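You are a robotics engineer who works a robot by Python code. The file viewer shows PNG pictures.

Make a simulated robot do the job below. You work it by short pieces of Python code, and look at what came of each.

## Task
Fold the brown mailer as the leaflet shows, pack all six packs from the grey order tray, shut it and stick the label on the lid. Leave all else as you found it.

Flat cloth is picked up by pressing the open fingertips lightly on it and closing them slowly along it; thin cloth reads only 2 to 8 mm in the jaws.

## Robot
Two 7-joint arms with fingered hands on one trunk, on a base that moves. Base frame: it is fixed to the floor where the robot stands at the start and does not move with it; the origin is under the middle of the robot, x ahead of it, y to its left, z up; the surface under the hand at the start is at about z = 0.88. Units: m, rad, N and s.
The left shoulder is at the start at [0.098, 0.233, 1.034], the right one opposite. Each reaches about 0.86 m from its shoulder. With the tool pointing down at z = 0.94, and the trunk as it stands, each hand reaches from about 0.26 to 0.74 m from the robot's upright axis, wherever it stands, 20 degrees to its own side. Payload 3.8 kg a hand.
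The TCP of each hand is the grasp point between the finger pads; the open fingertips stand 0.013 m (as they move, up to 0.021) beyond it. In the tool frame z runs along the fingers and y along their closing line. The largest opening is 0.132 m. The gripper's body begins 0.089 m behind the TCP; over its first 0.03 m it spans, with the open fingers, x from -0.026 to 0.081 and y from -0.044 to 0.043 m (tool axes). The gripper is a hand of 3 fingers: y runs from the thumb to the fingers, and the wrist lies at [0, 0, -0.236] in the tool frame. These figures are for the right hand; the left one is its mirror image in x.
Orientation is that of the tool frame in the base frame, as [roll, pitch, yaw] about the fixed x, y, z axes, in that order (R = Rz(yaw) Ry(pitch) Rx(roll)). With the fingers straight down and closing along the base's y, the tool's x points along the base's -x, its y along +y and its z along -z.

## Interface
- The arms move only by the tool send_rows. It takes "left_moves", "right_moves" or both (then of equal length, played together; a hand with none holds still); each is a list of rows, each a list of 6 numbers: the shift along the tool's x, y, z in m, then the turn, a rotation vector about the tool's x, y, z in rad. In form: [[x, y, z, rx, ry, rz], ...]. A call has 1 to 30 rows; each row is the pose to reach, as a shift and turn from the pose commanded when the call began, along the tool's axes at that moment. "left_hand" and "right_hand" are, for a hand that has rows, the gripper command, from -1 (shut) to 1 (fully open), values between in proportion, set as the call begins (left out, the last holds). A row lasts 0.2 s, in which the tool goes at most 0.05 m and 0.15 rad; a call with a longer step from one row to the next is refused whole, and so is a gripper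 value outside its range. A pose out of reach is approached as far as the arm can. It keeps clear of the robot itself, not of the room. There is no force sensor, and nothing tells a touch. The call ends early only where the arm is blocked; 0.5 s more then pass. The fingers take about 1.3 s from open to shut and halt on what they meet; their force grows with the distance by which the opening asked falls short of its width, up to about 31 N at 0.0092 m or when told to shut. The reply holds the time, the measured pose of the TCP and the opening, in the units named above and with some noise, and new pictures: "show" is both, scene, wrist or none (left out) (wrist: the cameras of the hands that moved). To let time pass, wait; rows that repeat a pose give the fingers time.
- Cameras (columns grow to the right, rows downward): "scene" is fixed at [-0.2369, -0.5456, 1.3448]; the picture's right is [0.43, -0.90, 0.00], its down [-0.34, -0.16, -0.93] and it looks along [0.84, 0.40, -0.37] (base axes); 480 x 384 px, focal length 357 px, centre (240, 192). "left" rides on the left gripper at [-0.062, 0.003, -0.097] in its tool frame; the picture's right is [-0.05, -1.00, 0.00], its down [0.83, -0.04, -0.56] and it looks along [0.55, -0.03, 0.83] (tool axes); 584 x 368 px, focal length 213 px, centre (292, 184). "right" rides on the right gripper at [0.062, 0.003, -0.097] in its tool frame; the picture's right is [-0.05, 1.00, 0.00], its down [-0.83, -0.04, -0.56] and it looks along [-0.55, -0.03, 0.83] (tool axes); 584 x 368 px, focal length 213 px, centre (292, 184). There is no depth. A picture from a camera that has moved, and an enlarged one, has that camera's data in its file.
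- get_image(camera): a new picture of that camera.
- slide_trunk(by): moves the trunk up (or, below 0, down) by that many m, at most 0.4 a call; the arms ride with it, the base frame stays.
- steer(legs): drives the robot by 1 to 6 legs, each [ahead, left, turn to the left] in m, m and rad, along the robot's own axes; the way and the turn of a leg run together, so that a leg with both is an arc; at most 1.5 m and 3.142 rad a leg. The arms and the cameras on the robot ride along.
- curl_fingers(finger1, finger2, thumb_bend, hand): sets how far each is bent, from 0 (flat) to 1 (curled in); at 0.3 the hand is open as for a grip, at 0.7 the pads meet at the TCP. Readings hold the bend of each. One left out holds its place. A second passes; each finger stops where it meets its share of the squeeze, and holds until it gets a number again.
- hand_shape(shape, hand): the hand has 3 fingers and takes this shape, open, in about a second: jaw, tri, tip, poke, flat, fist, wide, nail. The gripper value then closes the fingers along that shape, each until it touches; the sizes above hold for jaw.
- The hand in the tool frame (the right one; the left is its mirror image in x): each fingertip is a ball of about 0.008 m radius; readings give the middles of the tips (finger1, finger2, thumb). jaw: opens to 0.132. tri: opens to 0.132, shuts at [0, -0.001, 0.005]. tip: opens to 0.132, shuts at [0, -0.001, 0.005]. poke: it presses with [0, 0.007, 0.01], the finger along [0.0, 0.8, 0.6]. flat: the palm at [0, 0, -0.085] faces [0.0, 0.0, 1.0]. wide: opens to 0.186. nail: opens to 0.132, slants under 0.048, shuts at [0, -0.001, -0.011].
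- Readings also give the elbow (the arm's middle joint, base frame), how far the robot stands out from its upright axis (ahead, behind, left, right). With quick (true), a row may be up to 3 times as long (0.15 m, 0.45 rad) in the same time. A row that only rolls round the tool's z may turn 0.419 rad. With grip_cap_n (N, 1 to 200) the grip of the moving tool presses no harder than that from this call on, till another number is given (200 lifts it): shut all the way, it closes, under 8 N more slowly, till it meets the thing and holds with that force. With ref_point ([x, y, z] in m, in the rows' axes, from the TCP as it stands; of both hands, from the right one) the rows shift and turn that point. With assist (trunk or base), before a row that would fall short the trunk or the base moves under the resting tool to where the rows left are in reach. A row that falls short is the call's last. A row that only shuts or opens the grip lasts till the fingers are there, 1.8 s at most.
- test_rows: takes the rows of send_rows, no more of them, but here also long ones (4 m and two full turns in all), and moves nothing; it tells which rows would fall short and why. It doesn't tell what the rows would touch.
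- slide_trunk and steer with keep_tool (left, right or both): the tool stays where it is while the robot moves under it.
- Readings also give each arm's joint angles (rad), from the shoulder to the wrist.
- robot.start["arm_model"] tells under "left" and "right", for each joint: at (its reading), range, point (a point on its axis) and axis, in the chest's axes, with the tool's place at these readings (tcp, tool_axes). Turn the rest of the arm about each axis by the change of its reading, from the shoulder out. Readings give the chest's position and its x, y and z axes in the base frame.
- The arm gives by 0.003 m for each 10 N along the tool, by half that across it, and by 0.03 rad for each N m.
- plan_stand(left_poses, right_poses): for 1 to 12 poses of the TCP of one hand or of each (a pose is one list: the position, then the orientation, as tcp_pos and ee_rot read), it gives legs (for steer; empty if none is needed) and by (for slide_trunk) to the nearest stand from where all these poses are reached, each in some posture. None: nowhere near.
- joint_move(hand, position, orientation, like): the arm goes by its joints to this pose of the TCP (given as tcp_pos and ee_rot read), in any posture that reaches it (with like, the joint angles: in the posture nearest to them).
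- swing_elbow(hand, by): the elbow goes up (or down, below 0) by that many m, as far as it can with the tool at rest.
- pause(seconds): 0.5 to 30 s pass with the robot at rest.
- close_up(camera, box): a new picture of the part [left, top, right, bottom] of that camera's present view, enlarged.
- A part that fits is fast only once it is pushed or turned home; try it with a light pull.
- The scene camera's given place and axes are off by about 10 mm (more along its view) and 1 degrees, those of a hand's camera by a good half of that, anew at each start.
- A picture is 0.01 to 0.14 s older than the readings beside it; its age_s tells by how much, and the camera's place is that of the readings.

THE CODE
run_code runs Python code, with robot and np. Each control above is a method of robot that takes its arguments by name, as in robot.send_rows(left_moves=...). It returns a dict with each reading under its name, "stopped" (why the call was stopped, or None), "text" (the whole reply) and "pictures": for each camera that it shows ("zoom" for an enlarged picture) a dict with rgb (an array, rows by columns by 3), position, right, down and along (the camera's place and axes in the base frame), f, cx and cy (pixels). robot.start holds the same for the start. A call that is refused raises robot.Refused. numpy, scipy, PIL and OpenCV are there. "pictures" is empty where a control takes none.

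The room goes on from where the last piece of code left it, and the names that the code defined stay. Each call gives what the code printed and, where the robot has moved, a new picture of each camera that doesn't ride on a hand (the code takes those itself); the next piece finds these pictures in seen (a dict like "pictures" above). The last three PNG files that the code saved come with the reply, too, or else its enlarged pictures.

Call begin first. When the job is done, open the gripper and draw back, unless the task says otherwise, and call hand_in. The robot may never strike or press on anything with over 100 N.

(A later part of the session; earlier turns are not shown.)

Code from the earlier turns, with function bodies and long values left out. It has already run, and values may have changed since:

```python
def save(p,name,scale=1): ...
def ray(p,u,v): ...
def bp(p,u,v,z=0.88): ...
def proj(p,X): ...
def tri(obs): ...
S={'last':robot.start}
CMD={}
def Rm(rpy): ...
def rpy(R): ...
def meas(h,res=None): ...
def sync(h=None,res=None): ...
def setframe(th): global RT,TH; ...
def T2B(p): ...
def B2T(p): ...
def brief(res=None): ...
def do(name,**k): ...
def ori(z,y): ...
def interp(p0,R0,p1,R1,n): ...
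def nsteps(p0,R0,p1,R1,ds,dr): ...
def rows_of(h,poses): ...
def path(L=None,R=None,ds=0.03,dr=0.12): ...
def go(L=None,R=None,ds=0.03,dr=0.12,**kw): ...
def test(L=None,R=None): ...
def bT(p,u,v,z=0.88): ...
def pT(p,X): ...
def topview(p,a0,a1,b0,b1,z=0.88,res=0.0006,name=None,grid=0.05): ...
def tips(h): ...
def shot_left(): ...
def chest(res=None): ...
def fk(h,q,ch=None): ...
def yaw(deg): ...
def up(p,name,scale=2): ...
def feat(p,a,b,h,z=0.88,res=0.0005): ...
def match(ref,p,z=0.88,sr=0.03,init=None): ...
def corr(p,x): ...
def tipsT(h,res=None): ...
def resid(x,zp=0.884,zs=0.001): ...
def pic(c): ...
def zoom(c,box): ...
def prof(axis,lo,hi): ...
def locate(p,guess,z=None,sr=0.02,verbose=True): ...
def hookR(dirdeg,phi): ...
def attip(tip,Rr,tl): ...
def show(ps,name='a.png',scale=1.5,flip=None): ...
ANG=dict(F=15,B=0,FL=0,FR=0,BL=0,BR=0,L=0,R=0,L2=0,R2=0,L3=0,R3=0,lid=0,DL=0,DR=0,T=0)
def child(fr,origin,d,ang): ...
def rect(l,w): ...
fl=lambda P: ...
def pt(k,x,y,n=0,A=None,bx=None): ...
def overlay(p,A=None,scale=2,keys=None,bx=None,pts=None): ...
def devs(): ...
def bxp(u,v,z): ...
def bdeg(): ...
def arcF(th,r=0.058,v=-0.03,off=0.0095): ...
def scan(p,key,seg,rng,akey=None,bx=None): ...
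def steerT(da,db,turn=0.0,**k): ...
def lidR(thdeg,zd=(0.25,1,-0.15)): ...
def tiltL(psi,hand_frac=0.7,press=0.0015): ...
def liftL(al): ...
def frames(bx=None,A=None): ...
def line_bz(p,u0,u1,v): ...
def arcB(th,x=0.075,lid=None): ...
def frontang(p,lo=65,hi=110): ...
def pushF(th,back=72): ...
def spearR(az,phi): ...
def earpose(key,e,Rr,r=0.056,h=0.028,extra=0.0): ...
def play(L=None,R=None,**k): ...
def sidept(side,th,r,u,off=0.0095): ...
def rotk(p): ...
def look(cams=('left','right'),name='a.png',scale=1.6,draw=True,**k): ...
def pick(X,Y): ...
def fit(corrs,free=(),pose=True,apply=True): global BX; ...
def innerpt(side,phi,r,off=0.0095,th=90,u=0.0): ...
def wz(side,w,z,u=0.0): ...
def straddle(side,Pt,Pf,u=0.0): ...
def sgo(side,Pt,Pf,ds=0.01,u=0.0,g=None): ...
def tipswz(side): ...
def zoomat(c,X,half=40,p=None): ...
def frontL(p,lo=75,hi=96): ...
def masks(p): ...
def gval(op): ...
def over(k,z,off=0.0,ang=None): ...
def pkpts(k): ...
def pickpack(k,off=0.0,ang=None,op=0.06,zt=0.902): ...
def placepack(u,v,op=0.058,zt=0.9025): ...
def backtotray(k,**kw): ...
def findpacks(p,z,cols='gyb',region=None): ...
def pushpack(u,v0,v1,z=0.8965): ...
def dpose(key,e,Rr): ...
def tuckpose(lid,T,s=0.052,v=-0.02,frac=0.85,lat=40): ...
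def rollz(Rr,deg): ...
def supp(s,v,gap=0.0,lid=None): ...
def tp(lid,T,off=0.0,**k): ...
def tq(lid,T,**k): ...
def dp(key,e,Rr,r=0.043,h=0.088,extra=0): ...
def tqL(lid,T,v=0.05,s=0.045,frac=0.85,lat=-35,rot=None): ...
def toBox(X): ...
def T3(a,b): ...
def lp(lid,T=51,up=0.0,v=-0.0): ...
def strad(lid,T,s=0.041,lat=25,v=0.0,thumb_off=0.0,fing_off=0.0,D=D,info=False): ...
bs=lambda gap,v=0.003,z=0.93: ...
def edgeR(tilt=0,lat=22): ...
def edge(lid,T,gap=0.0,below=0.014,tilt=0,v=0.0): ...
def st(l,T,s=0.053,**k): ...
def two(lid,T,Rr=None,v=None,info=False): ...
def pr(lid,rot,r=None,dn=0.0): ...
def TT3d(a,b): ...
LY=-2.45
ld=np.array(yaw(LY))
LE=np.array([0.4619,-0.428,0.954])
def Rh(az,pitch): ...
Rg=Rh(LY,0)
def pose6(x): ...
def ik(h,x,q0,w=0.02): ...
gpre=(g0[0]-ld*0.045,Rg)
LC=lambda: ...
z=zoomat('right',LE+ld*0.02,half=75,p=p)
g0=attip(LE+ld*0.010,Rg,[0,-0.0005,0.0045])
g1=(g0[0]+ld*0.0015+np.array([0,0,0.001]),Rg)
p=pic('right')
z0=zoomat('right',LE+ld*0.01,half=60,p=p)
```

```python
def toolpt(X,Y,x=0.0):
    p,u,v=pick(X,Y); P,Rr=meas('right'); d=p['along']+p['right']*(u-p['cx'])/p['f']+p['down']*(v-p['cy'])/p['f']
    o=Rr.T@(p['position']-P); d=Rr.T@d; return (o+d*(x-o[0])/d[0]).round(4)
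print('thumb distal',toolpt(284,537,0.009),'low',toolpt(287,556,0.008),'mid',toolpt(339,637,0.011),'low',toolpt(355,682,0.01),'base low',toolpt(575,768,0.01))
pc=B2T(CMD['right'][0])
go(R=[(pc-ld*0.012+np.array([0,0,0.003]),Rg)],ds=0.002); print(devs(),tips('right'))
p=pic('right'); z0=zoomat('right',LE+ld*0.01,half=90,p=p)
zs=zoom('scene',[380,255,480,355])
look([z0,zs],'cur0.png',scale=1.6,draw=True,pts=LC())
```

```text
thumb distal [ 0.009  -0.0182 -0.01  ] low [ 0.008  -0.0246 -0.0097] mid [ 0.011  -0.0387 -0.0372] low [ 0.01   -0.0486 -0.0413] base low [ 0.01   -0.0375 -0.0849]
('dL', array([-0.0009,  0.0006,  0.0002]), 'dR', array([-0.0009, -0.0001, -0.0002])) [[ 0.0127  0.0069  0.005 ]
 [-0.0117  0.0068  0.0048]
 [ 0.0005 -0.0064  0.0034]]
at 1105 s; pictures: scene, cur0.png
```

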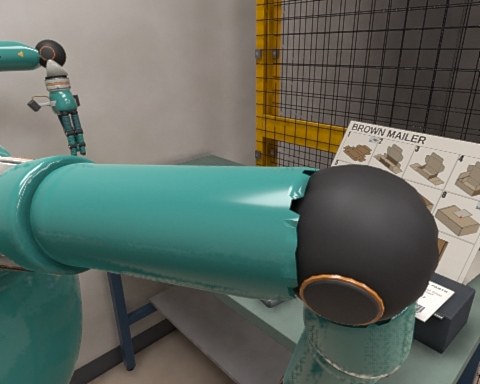

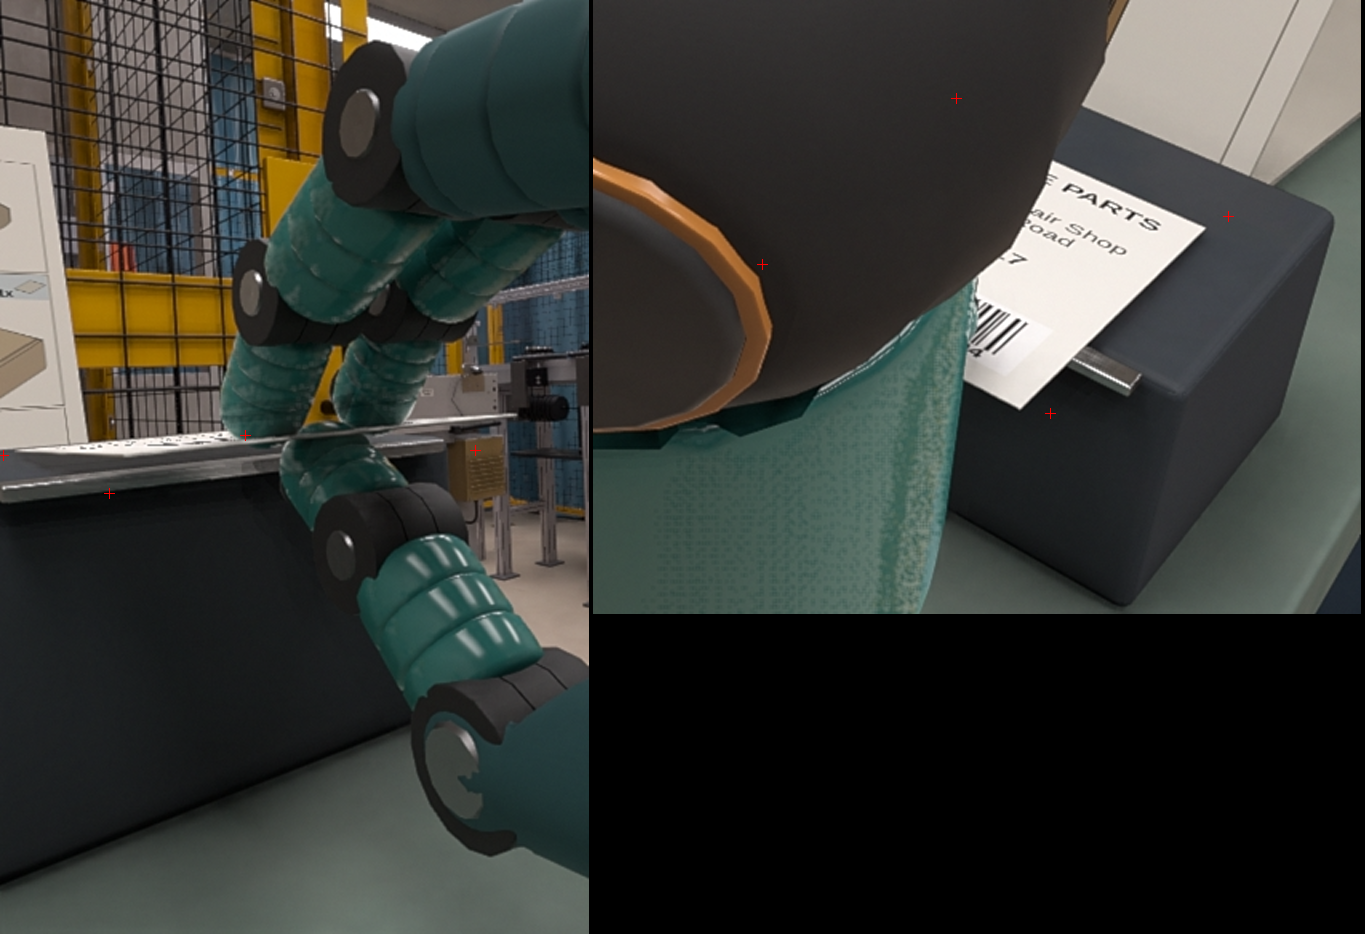

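```python
go(R=[(pc-ld*0.03+np.array([0,0,0.01]),Rg),(pc-ld*0.045+np.array([0,0,0.03]),Rg)],ds=0.004); print(devs(),tips('right')); brief()
p=pic('right'); z0=zoomat('right',LE+ld*0.0+np.array([0,0,0.02]),half=110,p=p)
zs=zoom('scene',[380,255,480,355])
look([z0,zs],'cur0.png',scale=1.6,draw=False)
```

```text
('dL', array([-0.0009,  0.0006,  0.0002]), 'dR', array([-0.0023, -0.0005, -0.0015])) [[ 0.0122  0.0053  0.005 ]
 [-0.0117  0.0068  0.0048]
 [ 0.0005 -0.0064  0.0034]]
l T [0.2803 0.4176 1.1005] z [ 0.01 -0.14 -0.99] y [ 0.03 -0.99  0.14] w 0.0 elb [0.003 0.568 1.322] q [1.892, 1.564, -1.545, 1.89, -1.075, 1.51, 2.096]
r T [ 0.4217 -0.4268  0.9862] z [ 1.   -0.04  0.  ] y [-0.  0.  1.] w 0.0 elb [ 0.104 -0.495  1.264] q [1.04, 1.887, -2.122, 2.159, -1.094, -1.351, 2.758]
at 1108 s; pictures: scene, cur0.png
```

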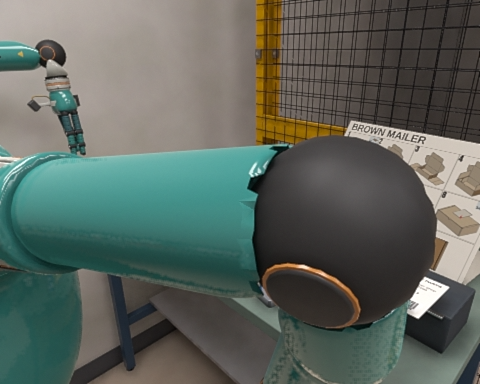

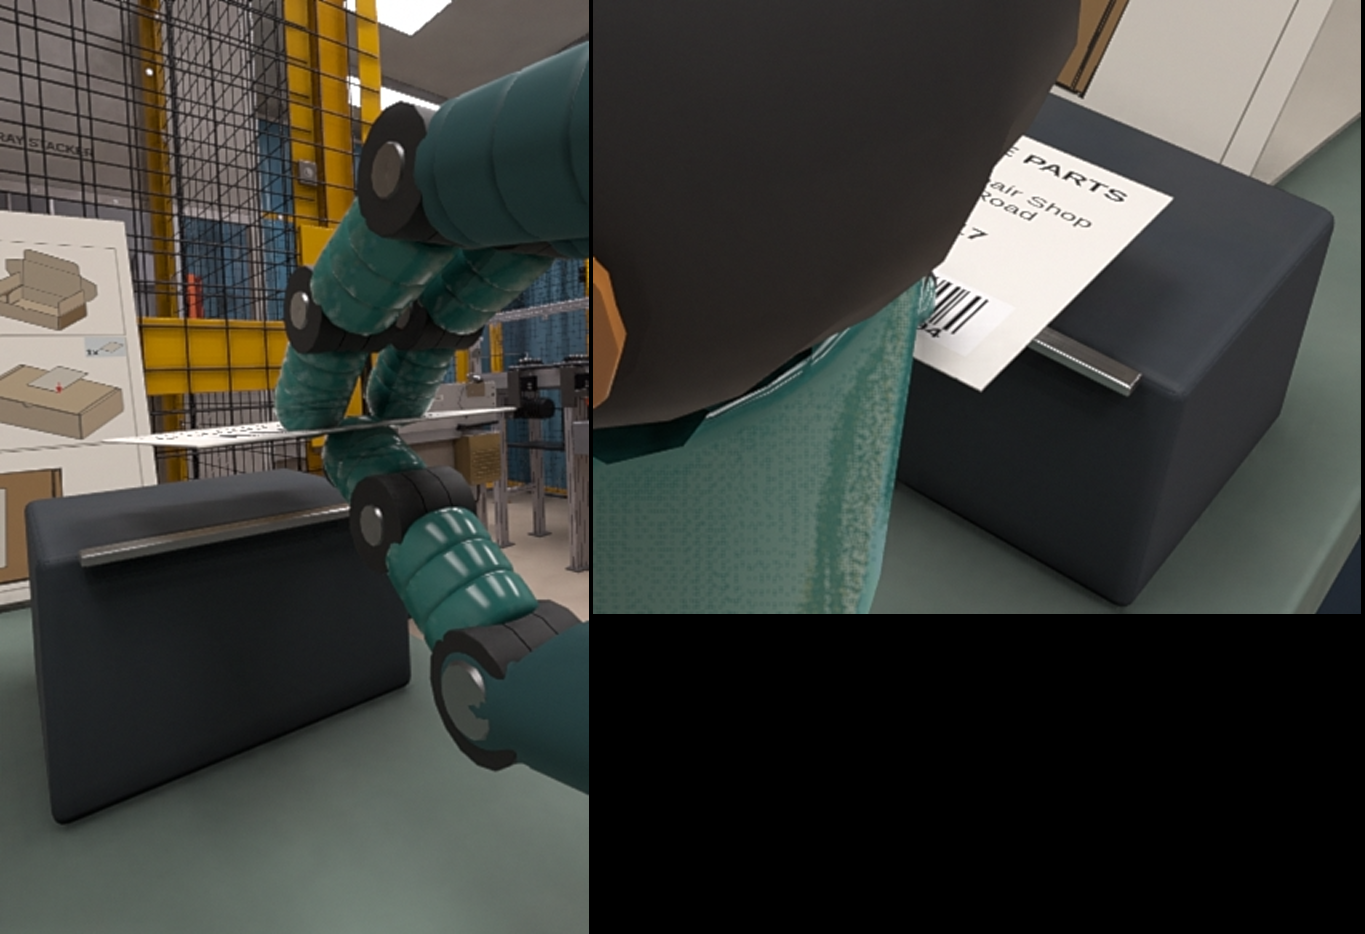

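```python
do('hand_shape',shape='jaw',hand='left'); sync('left')
Rlo=ori(np.array([0.15,-0.4,-0.9]),np.array(yaw(-90)))
go(L=[(np.array([0.44,0.43,1.07]),Rlo)],lh=1)
ZL=0.9570
FE=np.array([0,0,0.0045+0.105])
def place(al,up=0.0,du=0.0,dv=0.0,dyaw=0.0):
    Rr=Rh(bdeg()+dyaw,al); return attip(bxp(0.0575+du,-0.02+dv,ZL+up),Rr,FE)
wc=[(np.array([0.43,-0.40,1.05]),Rh(0,8)),(np.array([0.46,-0.20,1.07]),Rh(10,18)),(np.array([0.46,0.05,1.07]),Rh(10,22)),place(22,up=0.05)]
print(test(R=wc+[place(22),(place(22)[0]-np.array([0.04,0,-0.01]),place(22)[1])])); brief()
```

```text
right hand would fall short: row 3, 4, 5, 6 (row 3: joint 1, 2 at its end (1 is at the shoulder); short by 0.106 m and 0.017 rad; another posture of the arm reaches the last pose; with assist the robot looks for a place from which the rows are in reach)
right fingertips at the last pose, as now bent (base frame): [[0.463, 0.115, 1.011], [0.456, 0.092, 1.012], [0.454, 0.105, 1.0]]
l T [0.4405 0.4305 1.0726] z [ 0.15 -0.41 -0.9 ] y [-0.07 -0.91  0.4 ] w 0.1313 elb [0.104 0.538 1.276] q [1.677, 1.232, -1.457, 1.229, -0.929, 1.37, 1.634]
r T [ 0.4215 -0.4269  0.9866] z [ 1.   -0.04  0.  ] y [-0.  0.  1.] w 0.0 elb [ 0.104 -0.495  1.264] q [1.04, 1.885, -2.122, 2.159, -1.094, -1.351, 2.758]
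at 1111 s; pictures: scene
```

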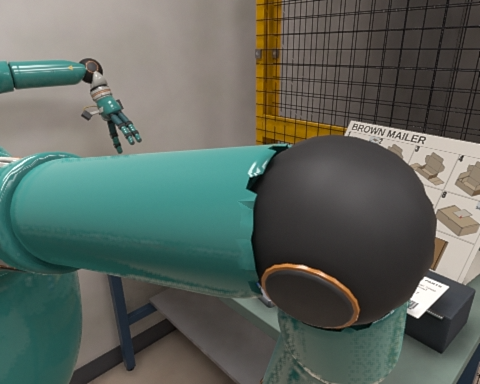

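```python
wc=[(np.array([0.44,-0.42,1.05]),Rh(0,15)),(np.array([0.47,-0.38,1.09]),Rh(0,40)),(np.array([0.50,-0.26,1.10]),Rh(5,55)),(np.array([0.51,-0.08,1.10]),Rh(10,55)),(np.array([0.48,0.12,1.09]),Rh(10,45)),place(22,up=0.05)]
print(test(R=wc+[place(22),(place(22)[0]-np.array([0.04,0,-0.01]),place(22)[1])]))
sh=B2T(fk('right',S['last']['right_joint angles'])[2][1]); print(sh,[np.linalg.norm(p-0.236*B2T(Rr[:,2])-sh).round(3) for p,Rr in wc])
```

```text
right hand would fall short: row 5, 6, 7, 8 (row 5: joint 1, 2 at its end (1 is at the shoulder); short by 0.162 m and 0.14 rad; another posture of the arm reaches the last pose; with assist the robot looks for a place from which the rows are in reach)
right fingertips at the last pose, as now bent (base frame): [[0.463, 0.115, 1.011], [0.456, 0.092, 1.012], [0.454, 0.105, 1.0]]
[ 0.0235 -0.1915  1.191 ] [np.float64(0.307), np.float64(0.33), np.float64(0.366), np.float64(0.378), np.float64(0.412), np.float64(0.477)]
at 1111 s; pictures: scene
```

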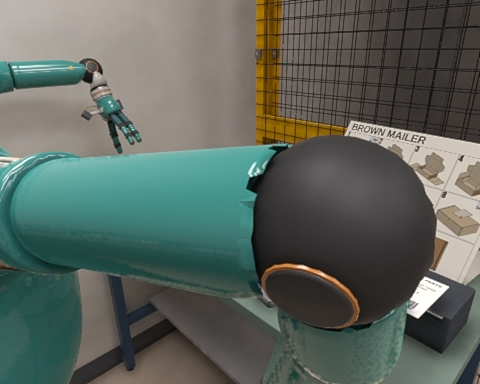

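```python
for x in wc[:3]:
    ok=go(R=[x],ds=0.02,dr=0.08); print(ok,B2T(S['last']['right_elbow']),S['last']['right_joint angles'])
    if not ok: break
print(test(R=wc[3:]+[place(22)]))
look(['right','scene'],'cur.png',scale=1.6,draw=False)
```

```text
True [ 0.0136 -0.4894  1.3219] [1.15, 2.246, -1.827, 2.309, -0.808, -0.656, 2.583]
True [ 0.0566 -0.4031  1.4278] [0.269, 2.487, -0.693, 2.192, 0.531, -0.161, 1.888]
True [ 0.1205 -0.4042  1.4011] [-0.096, 2.363, 0.094, 2.016, 1.766, -0.635, 0.827]
right hand would fall short: row 2, 3, 4 (row 2: joint 1, 2 at its end (1 is at the shoulder); short by 0.168 m and 0.14 rad; another posture of the arm reaches the last pose; with assist the robot looks for a place from which the rows are in reach)
right fingertips at the last pose, as now bent (base frame): [[0.501, 0.101, 1.001], [0.494, 0.078, 1.001], [0.492, 0.092, 0.99]]
at 1116 s; pictures: scene, cur.png
```

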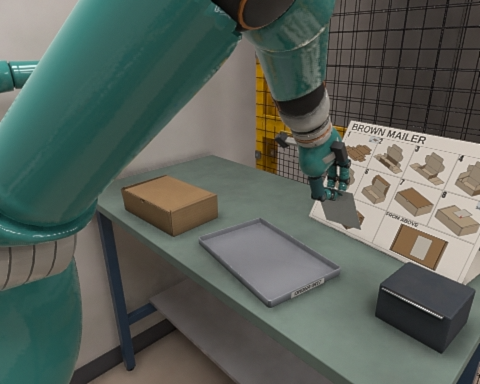

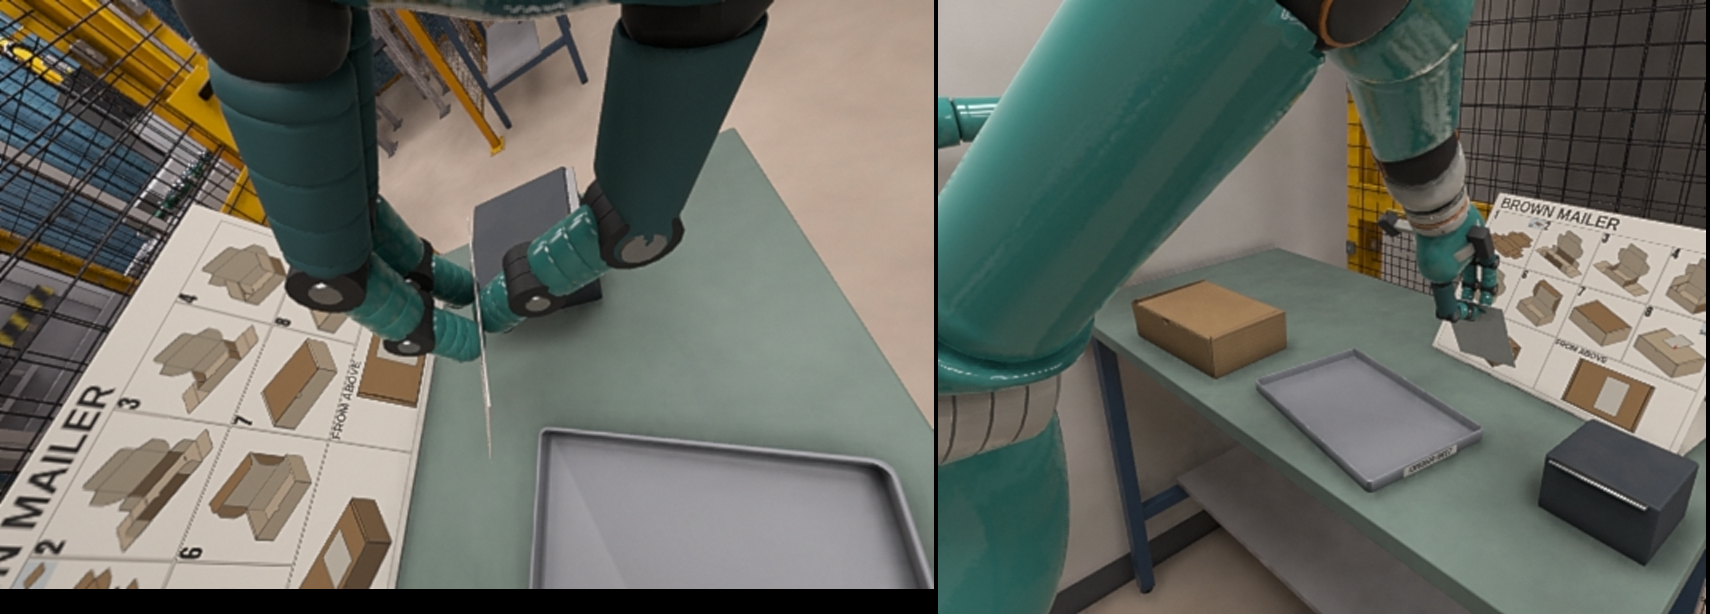

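```python
res=do('swing_elbow',hand='right',by=-0.25); brief(); print(devs())
print(test(R=wc[3:]+[place(22)]))
```

```text
l T [0.4409 0.4298 1.081 ] z [ 0.17 -0.4  -0.9 ] y [-0.07 -0.92  0.4 ] w 0.1313 elb [0.098 0.542 1.279] q [1.726, 1.26, -1.482, 1.257, -0.915, 1.36, 1.641]
r T [ 0.5008 -0.2592  1.1057] z [ 0.58  0.05 -0.81] y [0.81 0.07 0.59] w 0.0 elb [ 0.13  -0.459  1.321] q [-0.545, 2.049, 0.782, 1.998, 1.531, -0.99, 0.86]
('dL', array([ 0.0009, -0.0002,  0.011 ]), 'dR', array([0.0008, 0.0008, 0.0057]))
right hand would fall short: row 2, 3, 4 (row 2: joint 1, 2 at its end (1 is at the shoulder); short by 0.168 m and 0.14 rad; another posture of the arm reaches the last pose; with assist the robot looks for a place from which the rows are in reach)
right fingertips at the last pose, as now bent (base frame): [[0.501, 0.101, 1.001], [0.494, 0.078, 1.001], [0.492, 0.092, 0.99]]
at 1119 s; pictures: scene
```

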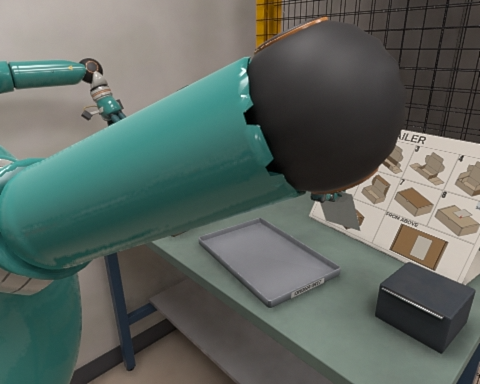

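```python
sync()
xs=(np.array([0.40,-0.32,1.15]),Rh(5,62))
print(test(R=[xs])); go(R=[xs],ds=0.02); brief()
q0=np.array(S['last']['right_joint angles'])
xe=(np.array([0.44,-0.12,1.15]),Rh(10,60))
q1,e,el=ik('right',xe,np.array([1.6,1.3,-1.6,2.0,1.5,-0.8,1.2])); print(q1.round(2),e,el)
for t in np.linspace(0,1,9):
    o=fk('right',q0+(q1-q0)*t); print(round(t,2),'tcp',B2T(o[0]).round(3),'lab',B2T(o[0]+0.11*o[1][:,2]).round(3),'elb',B2T(o[2][3]).round(3))
```

```text
every row is in reach
right fingertips at the last pose, as now bent (base frame): [[0.279, -0.427, 1.144], [0.274, -0.45, 1.144], [0.265, -0.436, 1.139]]
dev right [ 0.0015 -0.0015 -0.0047] 0.019
l T [0.44  0.431 1.069] z [ 0.15 -0.4  -0.9 ] y [-0.07 -0.91  0.4 ] w 0.1313 elb [0.107 0.541 1.279] q [1.707, 1.243, -1.491, 1.241, -0.913, 1.358, 1.632]
r T [ 0.4015 -0.3215  1.1453] z [ 0.45  0.04 -0.89] y [0.89 0.08 0.45] w 0.0 elb [ 0.078 -0.507  1.244] q [-0.367, 1.709, 0.965, 2.08, 1.672, -1.536, 0.646]
[ 1.91  1.54 -1.33  2.2   1.58 -1.4   1.15] 0.00019534672798319198 [ 0.2177 -0.4188  1.3255]
0.0 tcp [ 0.401 -0.322  1.146] lab [ 0.451 -0.317  1.048] elb [ 0.078 -0.507  1.248]
0.12 tcp [ 0.412 -0.3    1.134] lab [ 0.461 -0.29   1.036] elb [ 0.096 -0.505  1.234]
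0.25 tcp [ 0.422 -0.272  1.125] lab [ 0.471 -0.257  1.027] elb [ 0.119 -0.499  1.225]
0.38 tcp [ 0.431 -0.24   1.12 ] lab [ 0.479 -0.221  1.023] elb [ 0.144 -0.491  1.223]
0.5 tcp [ 0.438 -0.206  1.119] lab [ 0.485 -0.184  1.022] elb [ 0.168 -0.479  1.229]
0.62 tcp [ 0.441 -0.174  1.123] lab [ 0.488 -0.152  1.025] elb [ 0.191 -0.464  1.244]
0.75 tcp [ 0.442 -0.147  1.129] lab [ 0.49  -0.128  1.032] elb [ 0.208 -0.449  1.265]
0.88 tcp [ 0.441 -0.129  1.138] lab [ 0.492 -0.113  1.041] elb [ 0.217 -0.433  1.293]
1.0 tcp [ 0.44 -0.12  1.15] lab [ 0.494 -0.11   1.055] elb [ 0.218 -0.419  1.325]
at 1121 s; pictures: scene
```

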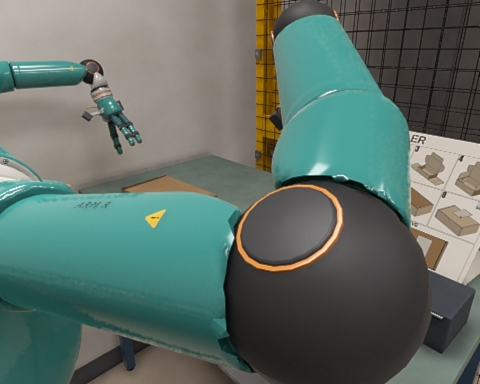

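```python
P6=pose6(xe)
res=do('joint_move',hand='right',position=P6[:3],orientation=P6[3:],like=[float(v) for v in q1]); sync(); brief()
wc2=[(np.array([0.47,0.02,1.12]),Rh(10,55)),(np.array([0.47,0.15,1.09]),Rh(10,42)),place(22,up=0.05)]
print(test(R=wc2+[place(22),(place(22)[0]-np.array([0.03,0,-0.005]),place(22)[1])]))
look(['right','scene'],'cur.png',scale=1.6,draw=False)
```

```text
l T [0.4397 0.4308 1.0691] z [ 0.15 -0.4  -0.9 ] y [-0.07 -0.92  0.4 ] w 0.1313 elb [0.108 0.542 1.277] q [1.71, 1.244, -1.494, 1.243, -0.911, 1.356, 1.632]
r T [ 0.4403 -0.1209  1.1506] z [ 0.49  0.09 -0.87] y [0.86 0.15 0.49] w 0.0 elb [ 0.22  -0.418  1.319] q [1.855, 1.531, -1.257, 2.199, 1.578, -1.426, 1.148]
every row is in reach
right fingertips at the last pose, as now bent (base frame): [[0.473, 0.112, 1.007], [0.466, 0.089, 1.008], [0.464, 0.102, 0.996]]
at 1126 s; pictures: scene, cur.png
```

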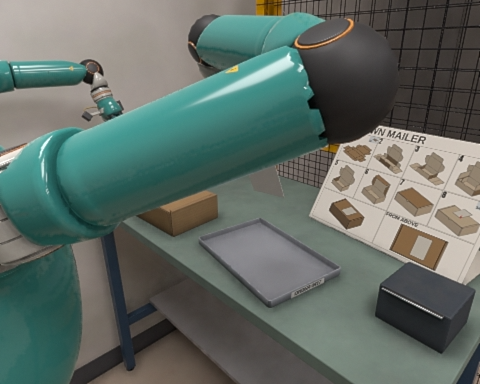

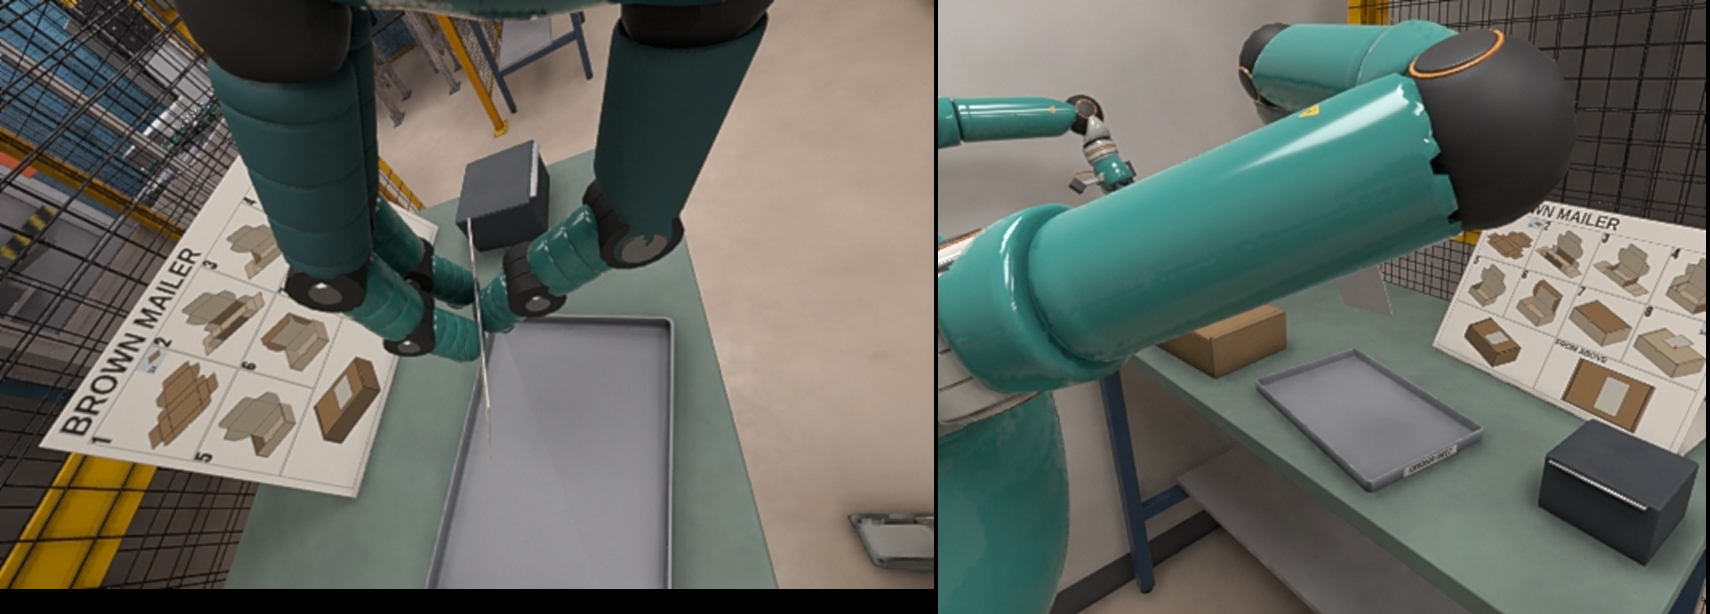

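```python
ANG.update(lid=91.5,T=88)
for x in wc2:
    ok=go(R=[x],ds=0.02,dr=0.08); print(ok,B2T(S['last']['right_elbow']),S['last']['right_joint angles'],devs()[3])
    if not ok: break
def labpts():
    P,Rr=meas('right'); return [B2T(P+Rr@np.array([sx*0.038,0,0.0045-0.010+t])) for sx in (1,-1) for t in (0,0.115)]
TG=lambda: [bxp(su*0.0575,-0.02+sv*0.038,ZL) for su in (1,-1) for sv in (1,-1)]
pl_=pic('left'); zl=zoomat('left',bxp(0,0,0.98),half=110,p=pl_)
look([zl,'right'],'cur.png',scale=1.6,draw=True,pts=labpts()+TG(),keys=['base','F','B','lid','L','R'])
```

```text
True [ 0.3081 -0.302   1.3107] [1.864, 1.061, -1.33, 2.049, 1.309, -1.454, 1.463] [-0.0009  0.0009 -0.0018]
True [ 0.3397 -0.1712  1.2968] [1.904, 0.653, -1.45, 1.904, 0.97, -1.503, 1.759] [0.     0.0009 0.0012]
True [ 0.3041 -0.0194  1.2486] [1.927, 0.141, -1.639, 1.62, 0.67, -1.765, 2.103] [0.0004 0.0006 0.0016]
at 1132 s; pictures: scene, cur.png
```

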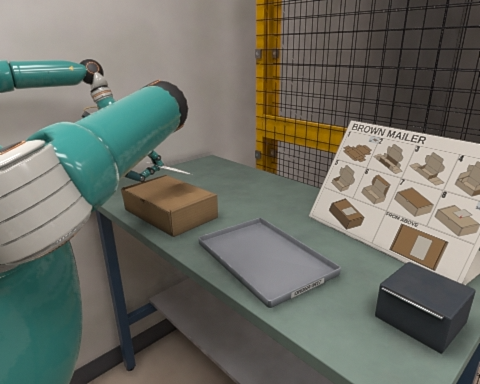

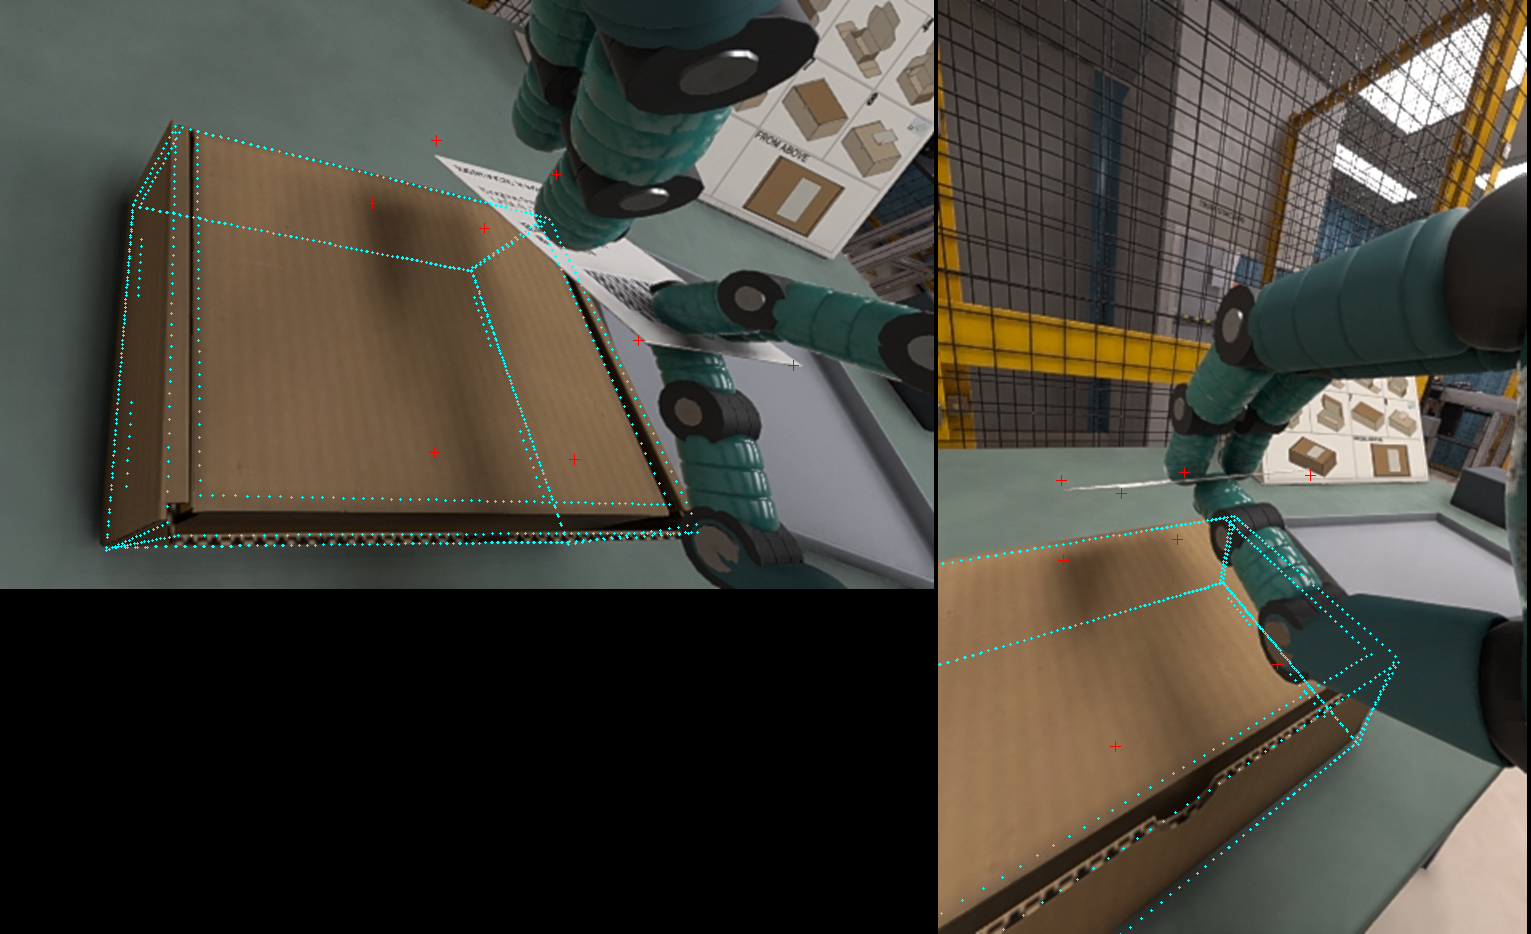

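```python
X,r=TT3d((435,156),(1062,490)); P,Rr=meas('right'); print(toBox(X),r,'tool',(Rr.T@(T2B(X)-P)).round(4))
p,u,v=pick(435,156)
# same corner, taking its distance along the label as known
d=p['along']+p['right']*(u-p['cx'])/p['f']+p['down']*(v-p['cy'])/p['f']; o=Rr.T@(p['position']-P); dd=Rr.T@d
print('with x=.038',(o+dd*(0.038-o[0])/dd[0]).round(4))
p,u,v=pick(800,366); d=p['along']+p['right']*(u-p['cx'])/p['f']+p['down']*(v-p['cy'])/p['f']; dd=Rr.T@d; print('near right y=0',(o+dd*(0.0005-o[1])/dd[1]).round(4))
print('lid front corners',toBox(bT(*pick(190,511),0.956)),toBox(bT(*pick(668,515),0.956)),'back',toBox(bT(*pick(192,131),0.957)))
```

```text
[0.0512 0.0193 1.0068] 0.2 tool [ 0.0384 -0.0053  0.1041]
with x=.038 [ 0.038  -0.0056  0.1046]
near right y=0 [-0.0398  0.0005 -0.0063]
lid front corners [-0.0774  0.1184  0.956 ] [-0.0771 -0.1046  0.956 ] back [0.0762 0.1178 0.957 ]
at 1132 s; pictures: none, as the robot has not moved
```

```python
FE=np.array([0,-0.0055,0.107])
def labpts():
    P,Rr=meas('right'); return [B2T(P+Rr@np.array([sx*0.038,y,z])) for sx in (1,-1) for y,z in ((0.0005,-0.0063),(-0.0055,0.107))]
plc=lambda al,up: place(al,up=up,du=-0.001,dv=0.002)
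go(R=[plc(20.5,0.02),plc(20.5,0.006)],ds=0.006); print(devs()[3],[toBox(x) for x in labpts()])
zr_=zoomat('right',bxp(0.0,-0.02,0.97),half=100); zl=zoomat('left',bxp(0,-0.01,0.97),half=80)
look([zl,zr_],'cur.png',scale=1.6,draw=True,pts=labpts()+TG(),keys=['lid'])
```

```text
[0.0013 0.0022 0.0013] [array([-0.0464,  0.0221,  1.0095]), array([0.0582, 0.0226, 0.9656]), array([-0.046 , -0.0539,  1.0095]), array([ 0.0586, -0.0534,  0.9656])]
at 1134 s; pictures: scene, cur.png
```

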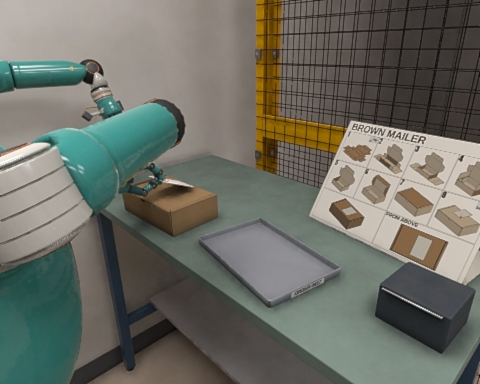

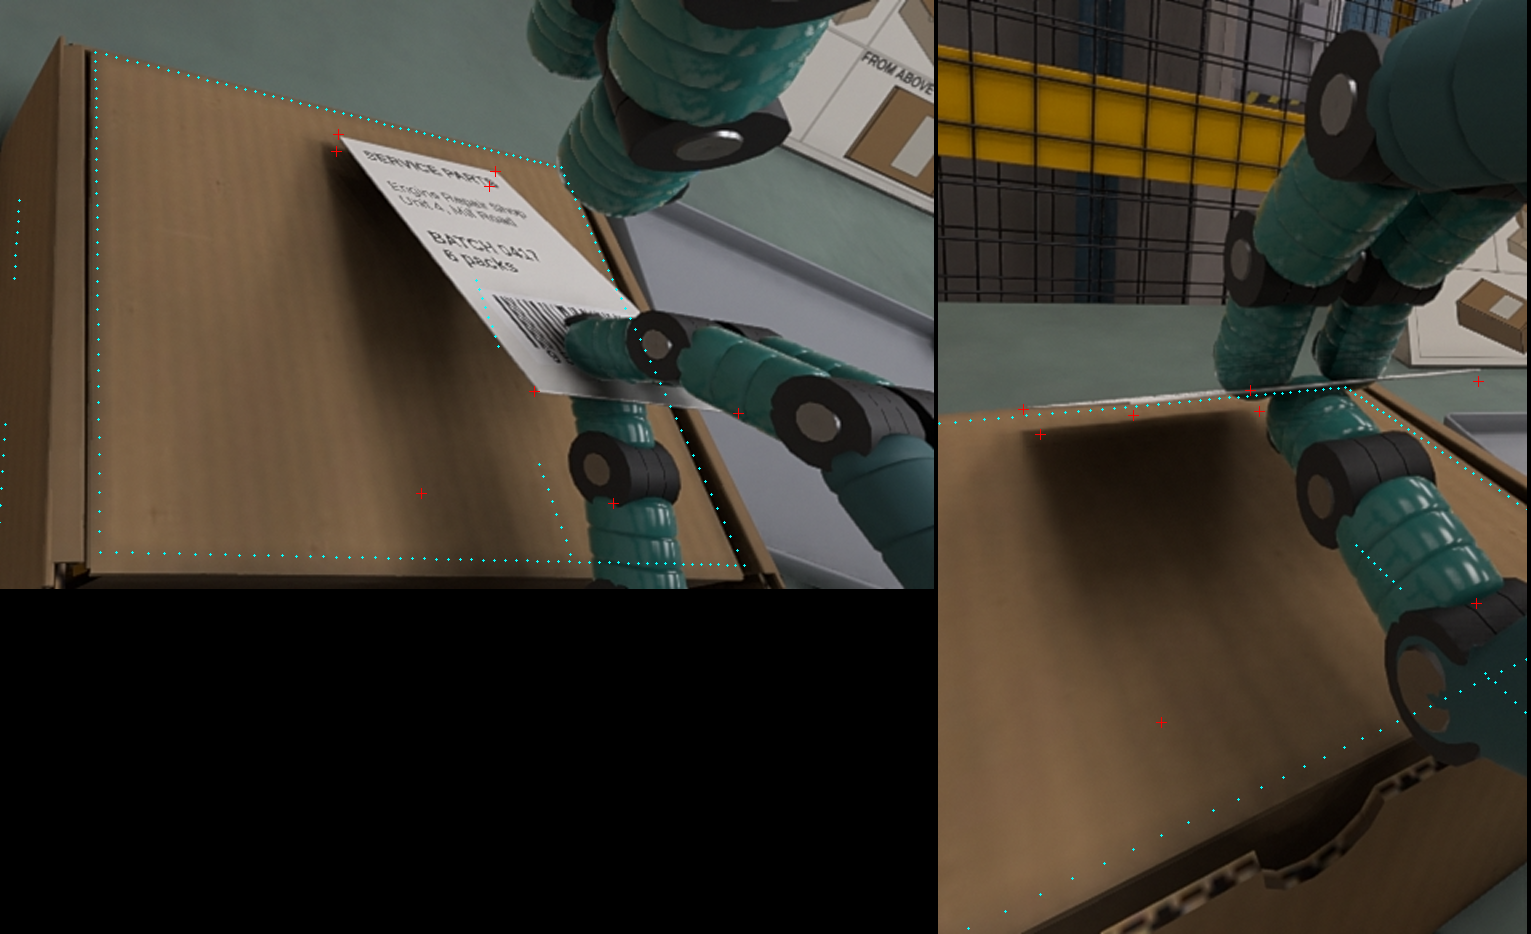

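```python
plc=lambda al,up,du=0: place(al,up=up,du=-0.0015+du,dv=0.0005)
go(R=[plc(19.5,0.002),plc(19,-0.0022)],ds=0.002); print(devs()[3],[toBox(x) for x in labpts()])
zr0=zoomat('right',bxp(0.0,-0.02,0.97),half=100); zl0=zoomat('left',bxp(0,-0.01,0.97),half=80)
look([zl0,zr0],'cur0.png',scale=1.6,draw=True,pts=labpts()+TG(),keys=['lid'])
play(R=[CMD['right']]*5,rh=gval(0.008)); print(tips('right'),S['last']['right_width'])
zr_=zoomat('right',bxp(0.0,-0.02,0.97),half=100); zl=zoomat('left',bxp(0,-0.01,0.97),half=80)
look([zl,zr_],'cur.png',scale=1.6,draw=True,pts=TG(),keys=['lid'])
```

```text
[ 0.0011  0.0011 -0.0002] [array([-0.0481,  0.0196,  0.9969]), array([0.0574, 0.0194, 0.9551]), array([-0.0481, -0.0564,  0.9972]), array([ 0.0574, -0.0566,  0.9555])]
[[ 0.0125  0.012   0.0053]
 [-0.0122  0.0109  0.005 ]
 [-0.0001 -0.0131  0.0039]] 0.008
at 1137 s; pictures: scene, cur0.png, cur.png
```

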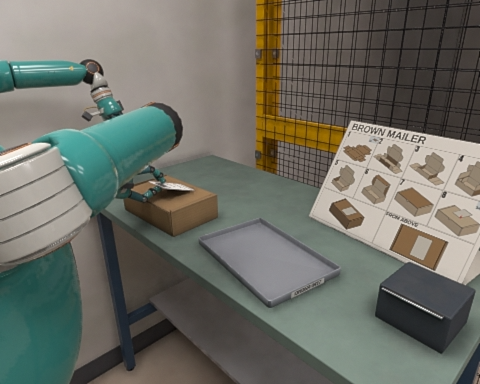

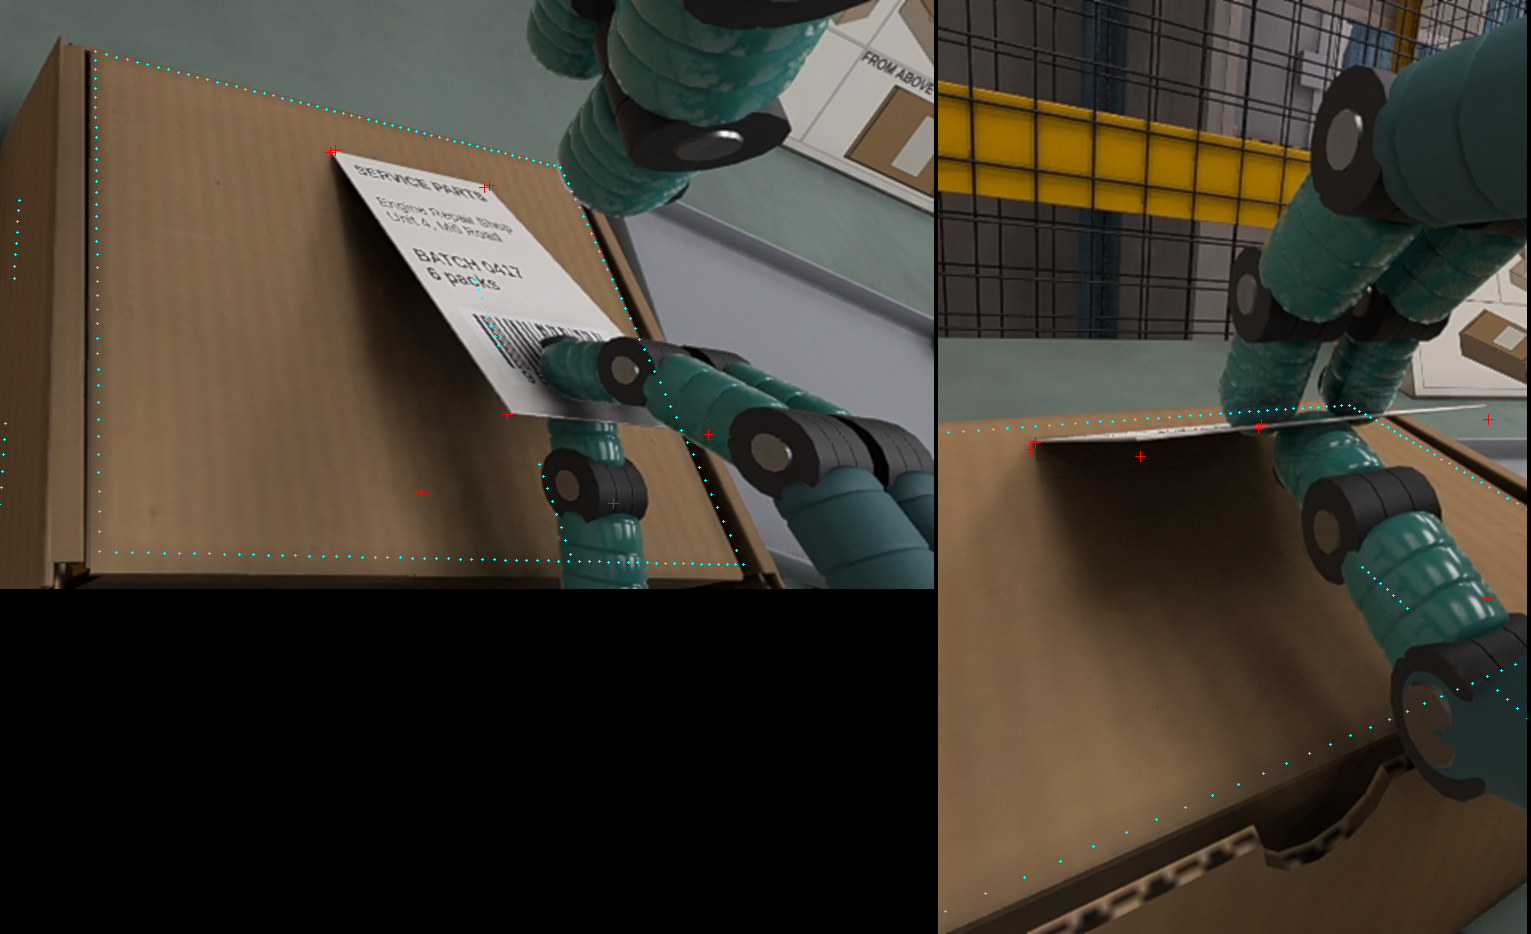

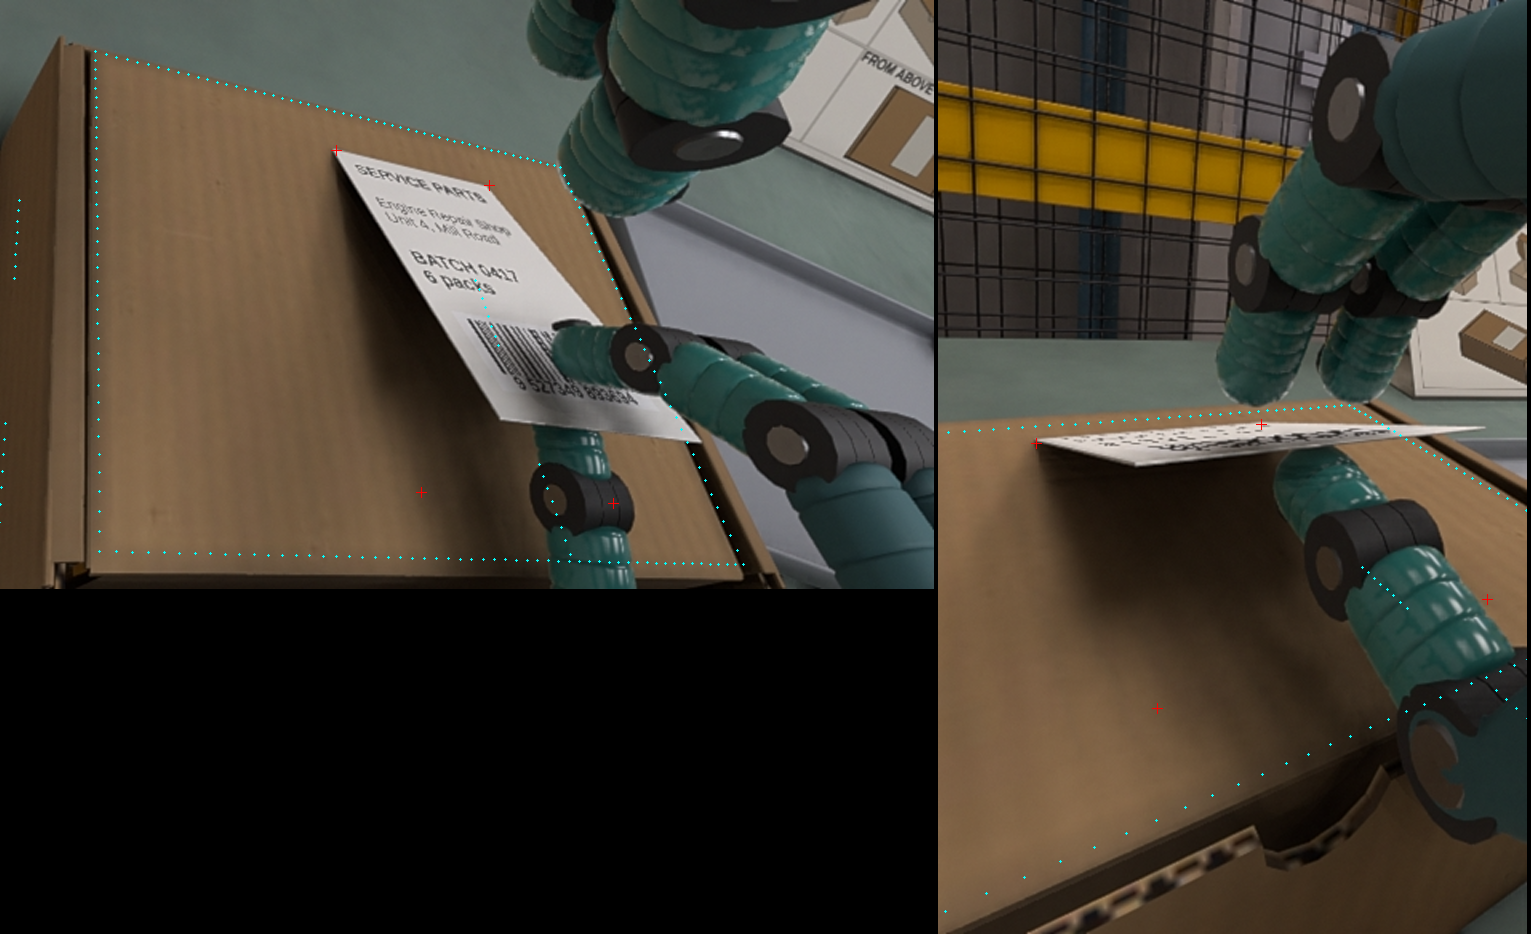

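```python
pc,Rr=B2T(CMD['right'][0]),CMD['right'][1]; ud=np.array(yaw(bdeg()))
go(R=[(pc-ud*0.007,Rr)],ds=0.0035); print(devs()[3])
zr_=zoomat('right',bxp(0.0,-0.02,0.97),half=100); zl=zoomat('left',bxp(0,-0.01,0.97),half=80)
look([zl,zr_],'cur.png',scale=1.6,draw=True,pts=TG(),keys=['lid'])
```

```text
[-0.      0.0012  0.0004]
at 1138 s; pictures: scene, cur.png
```

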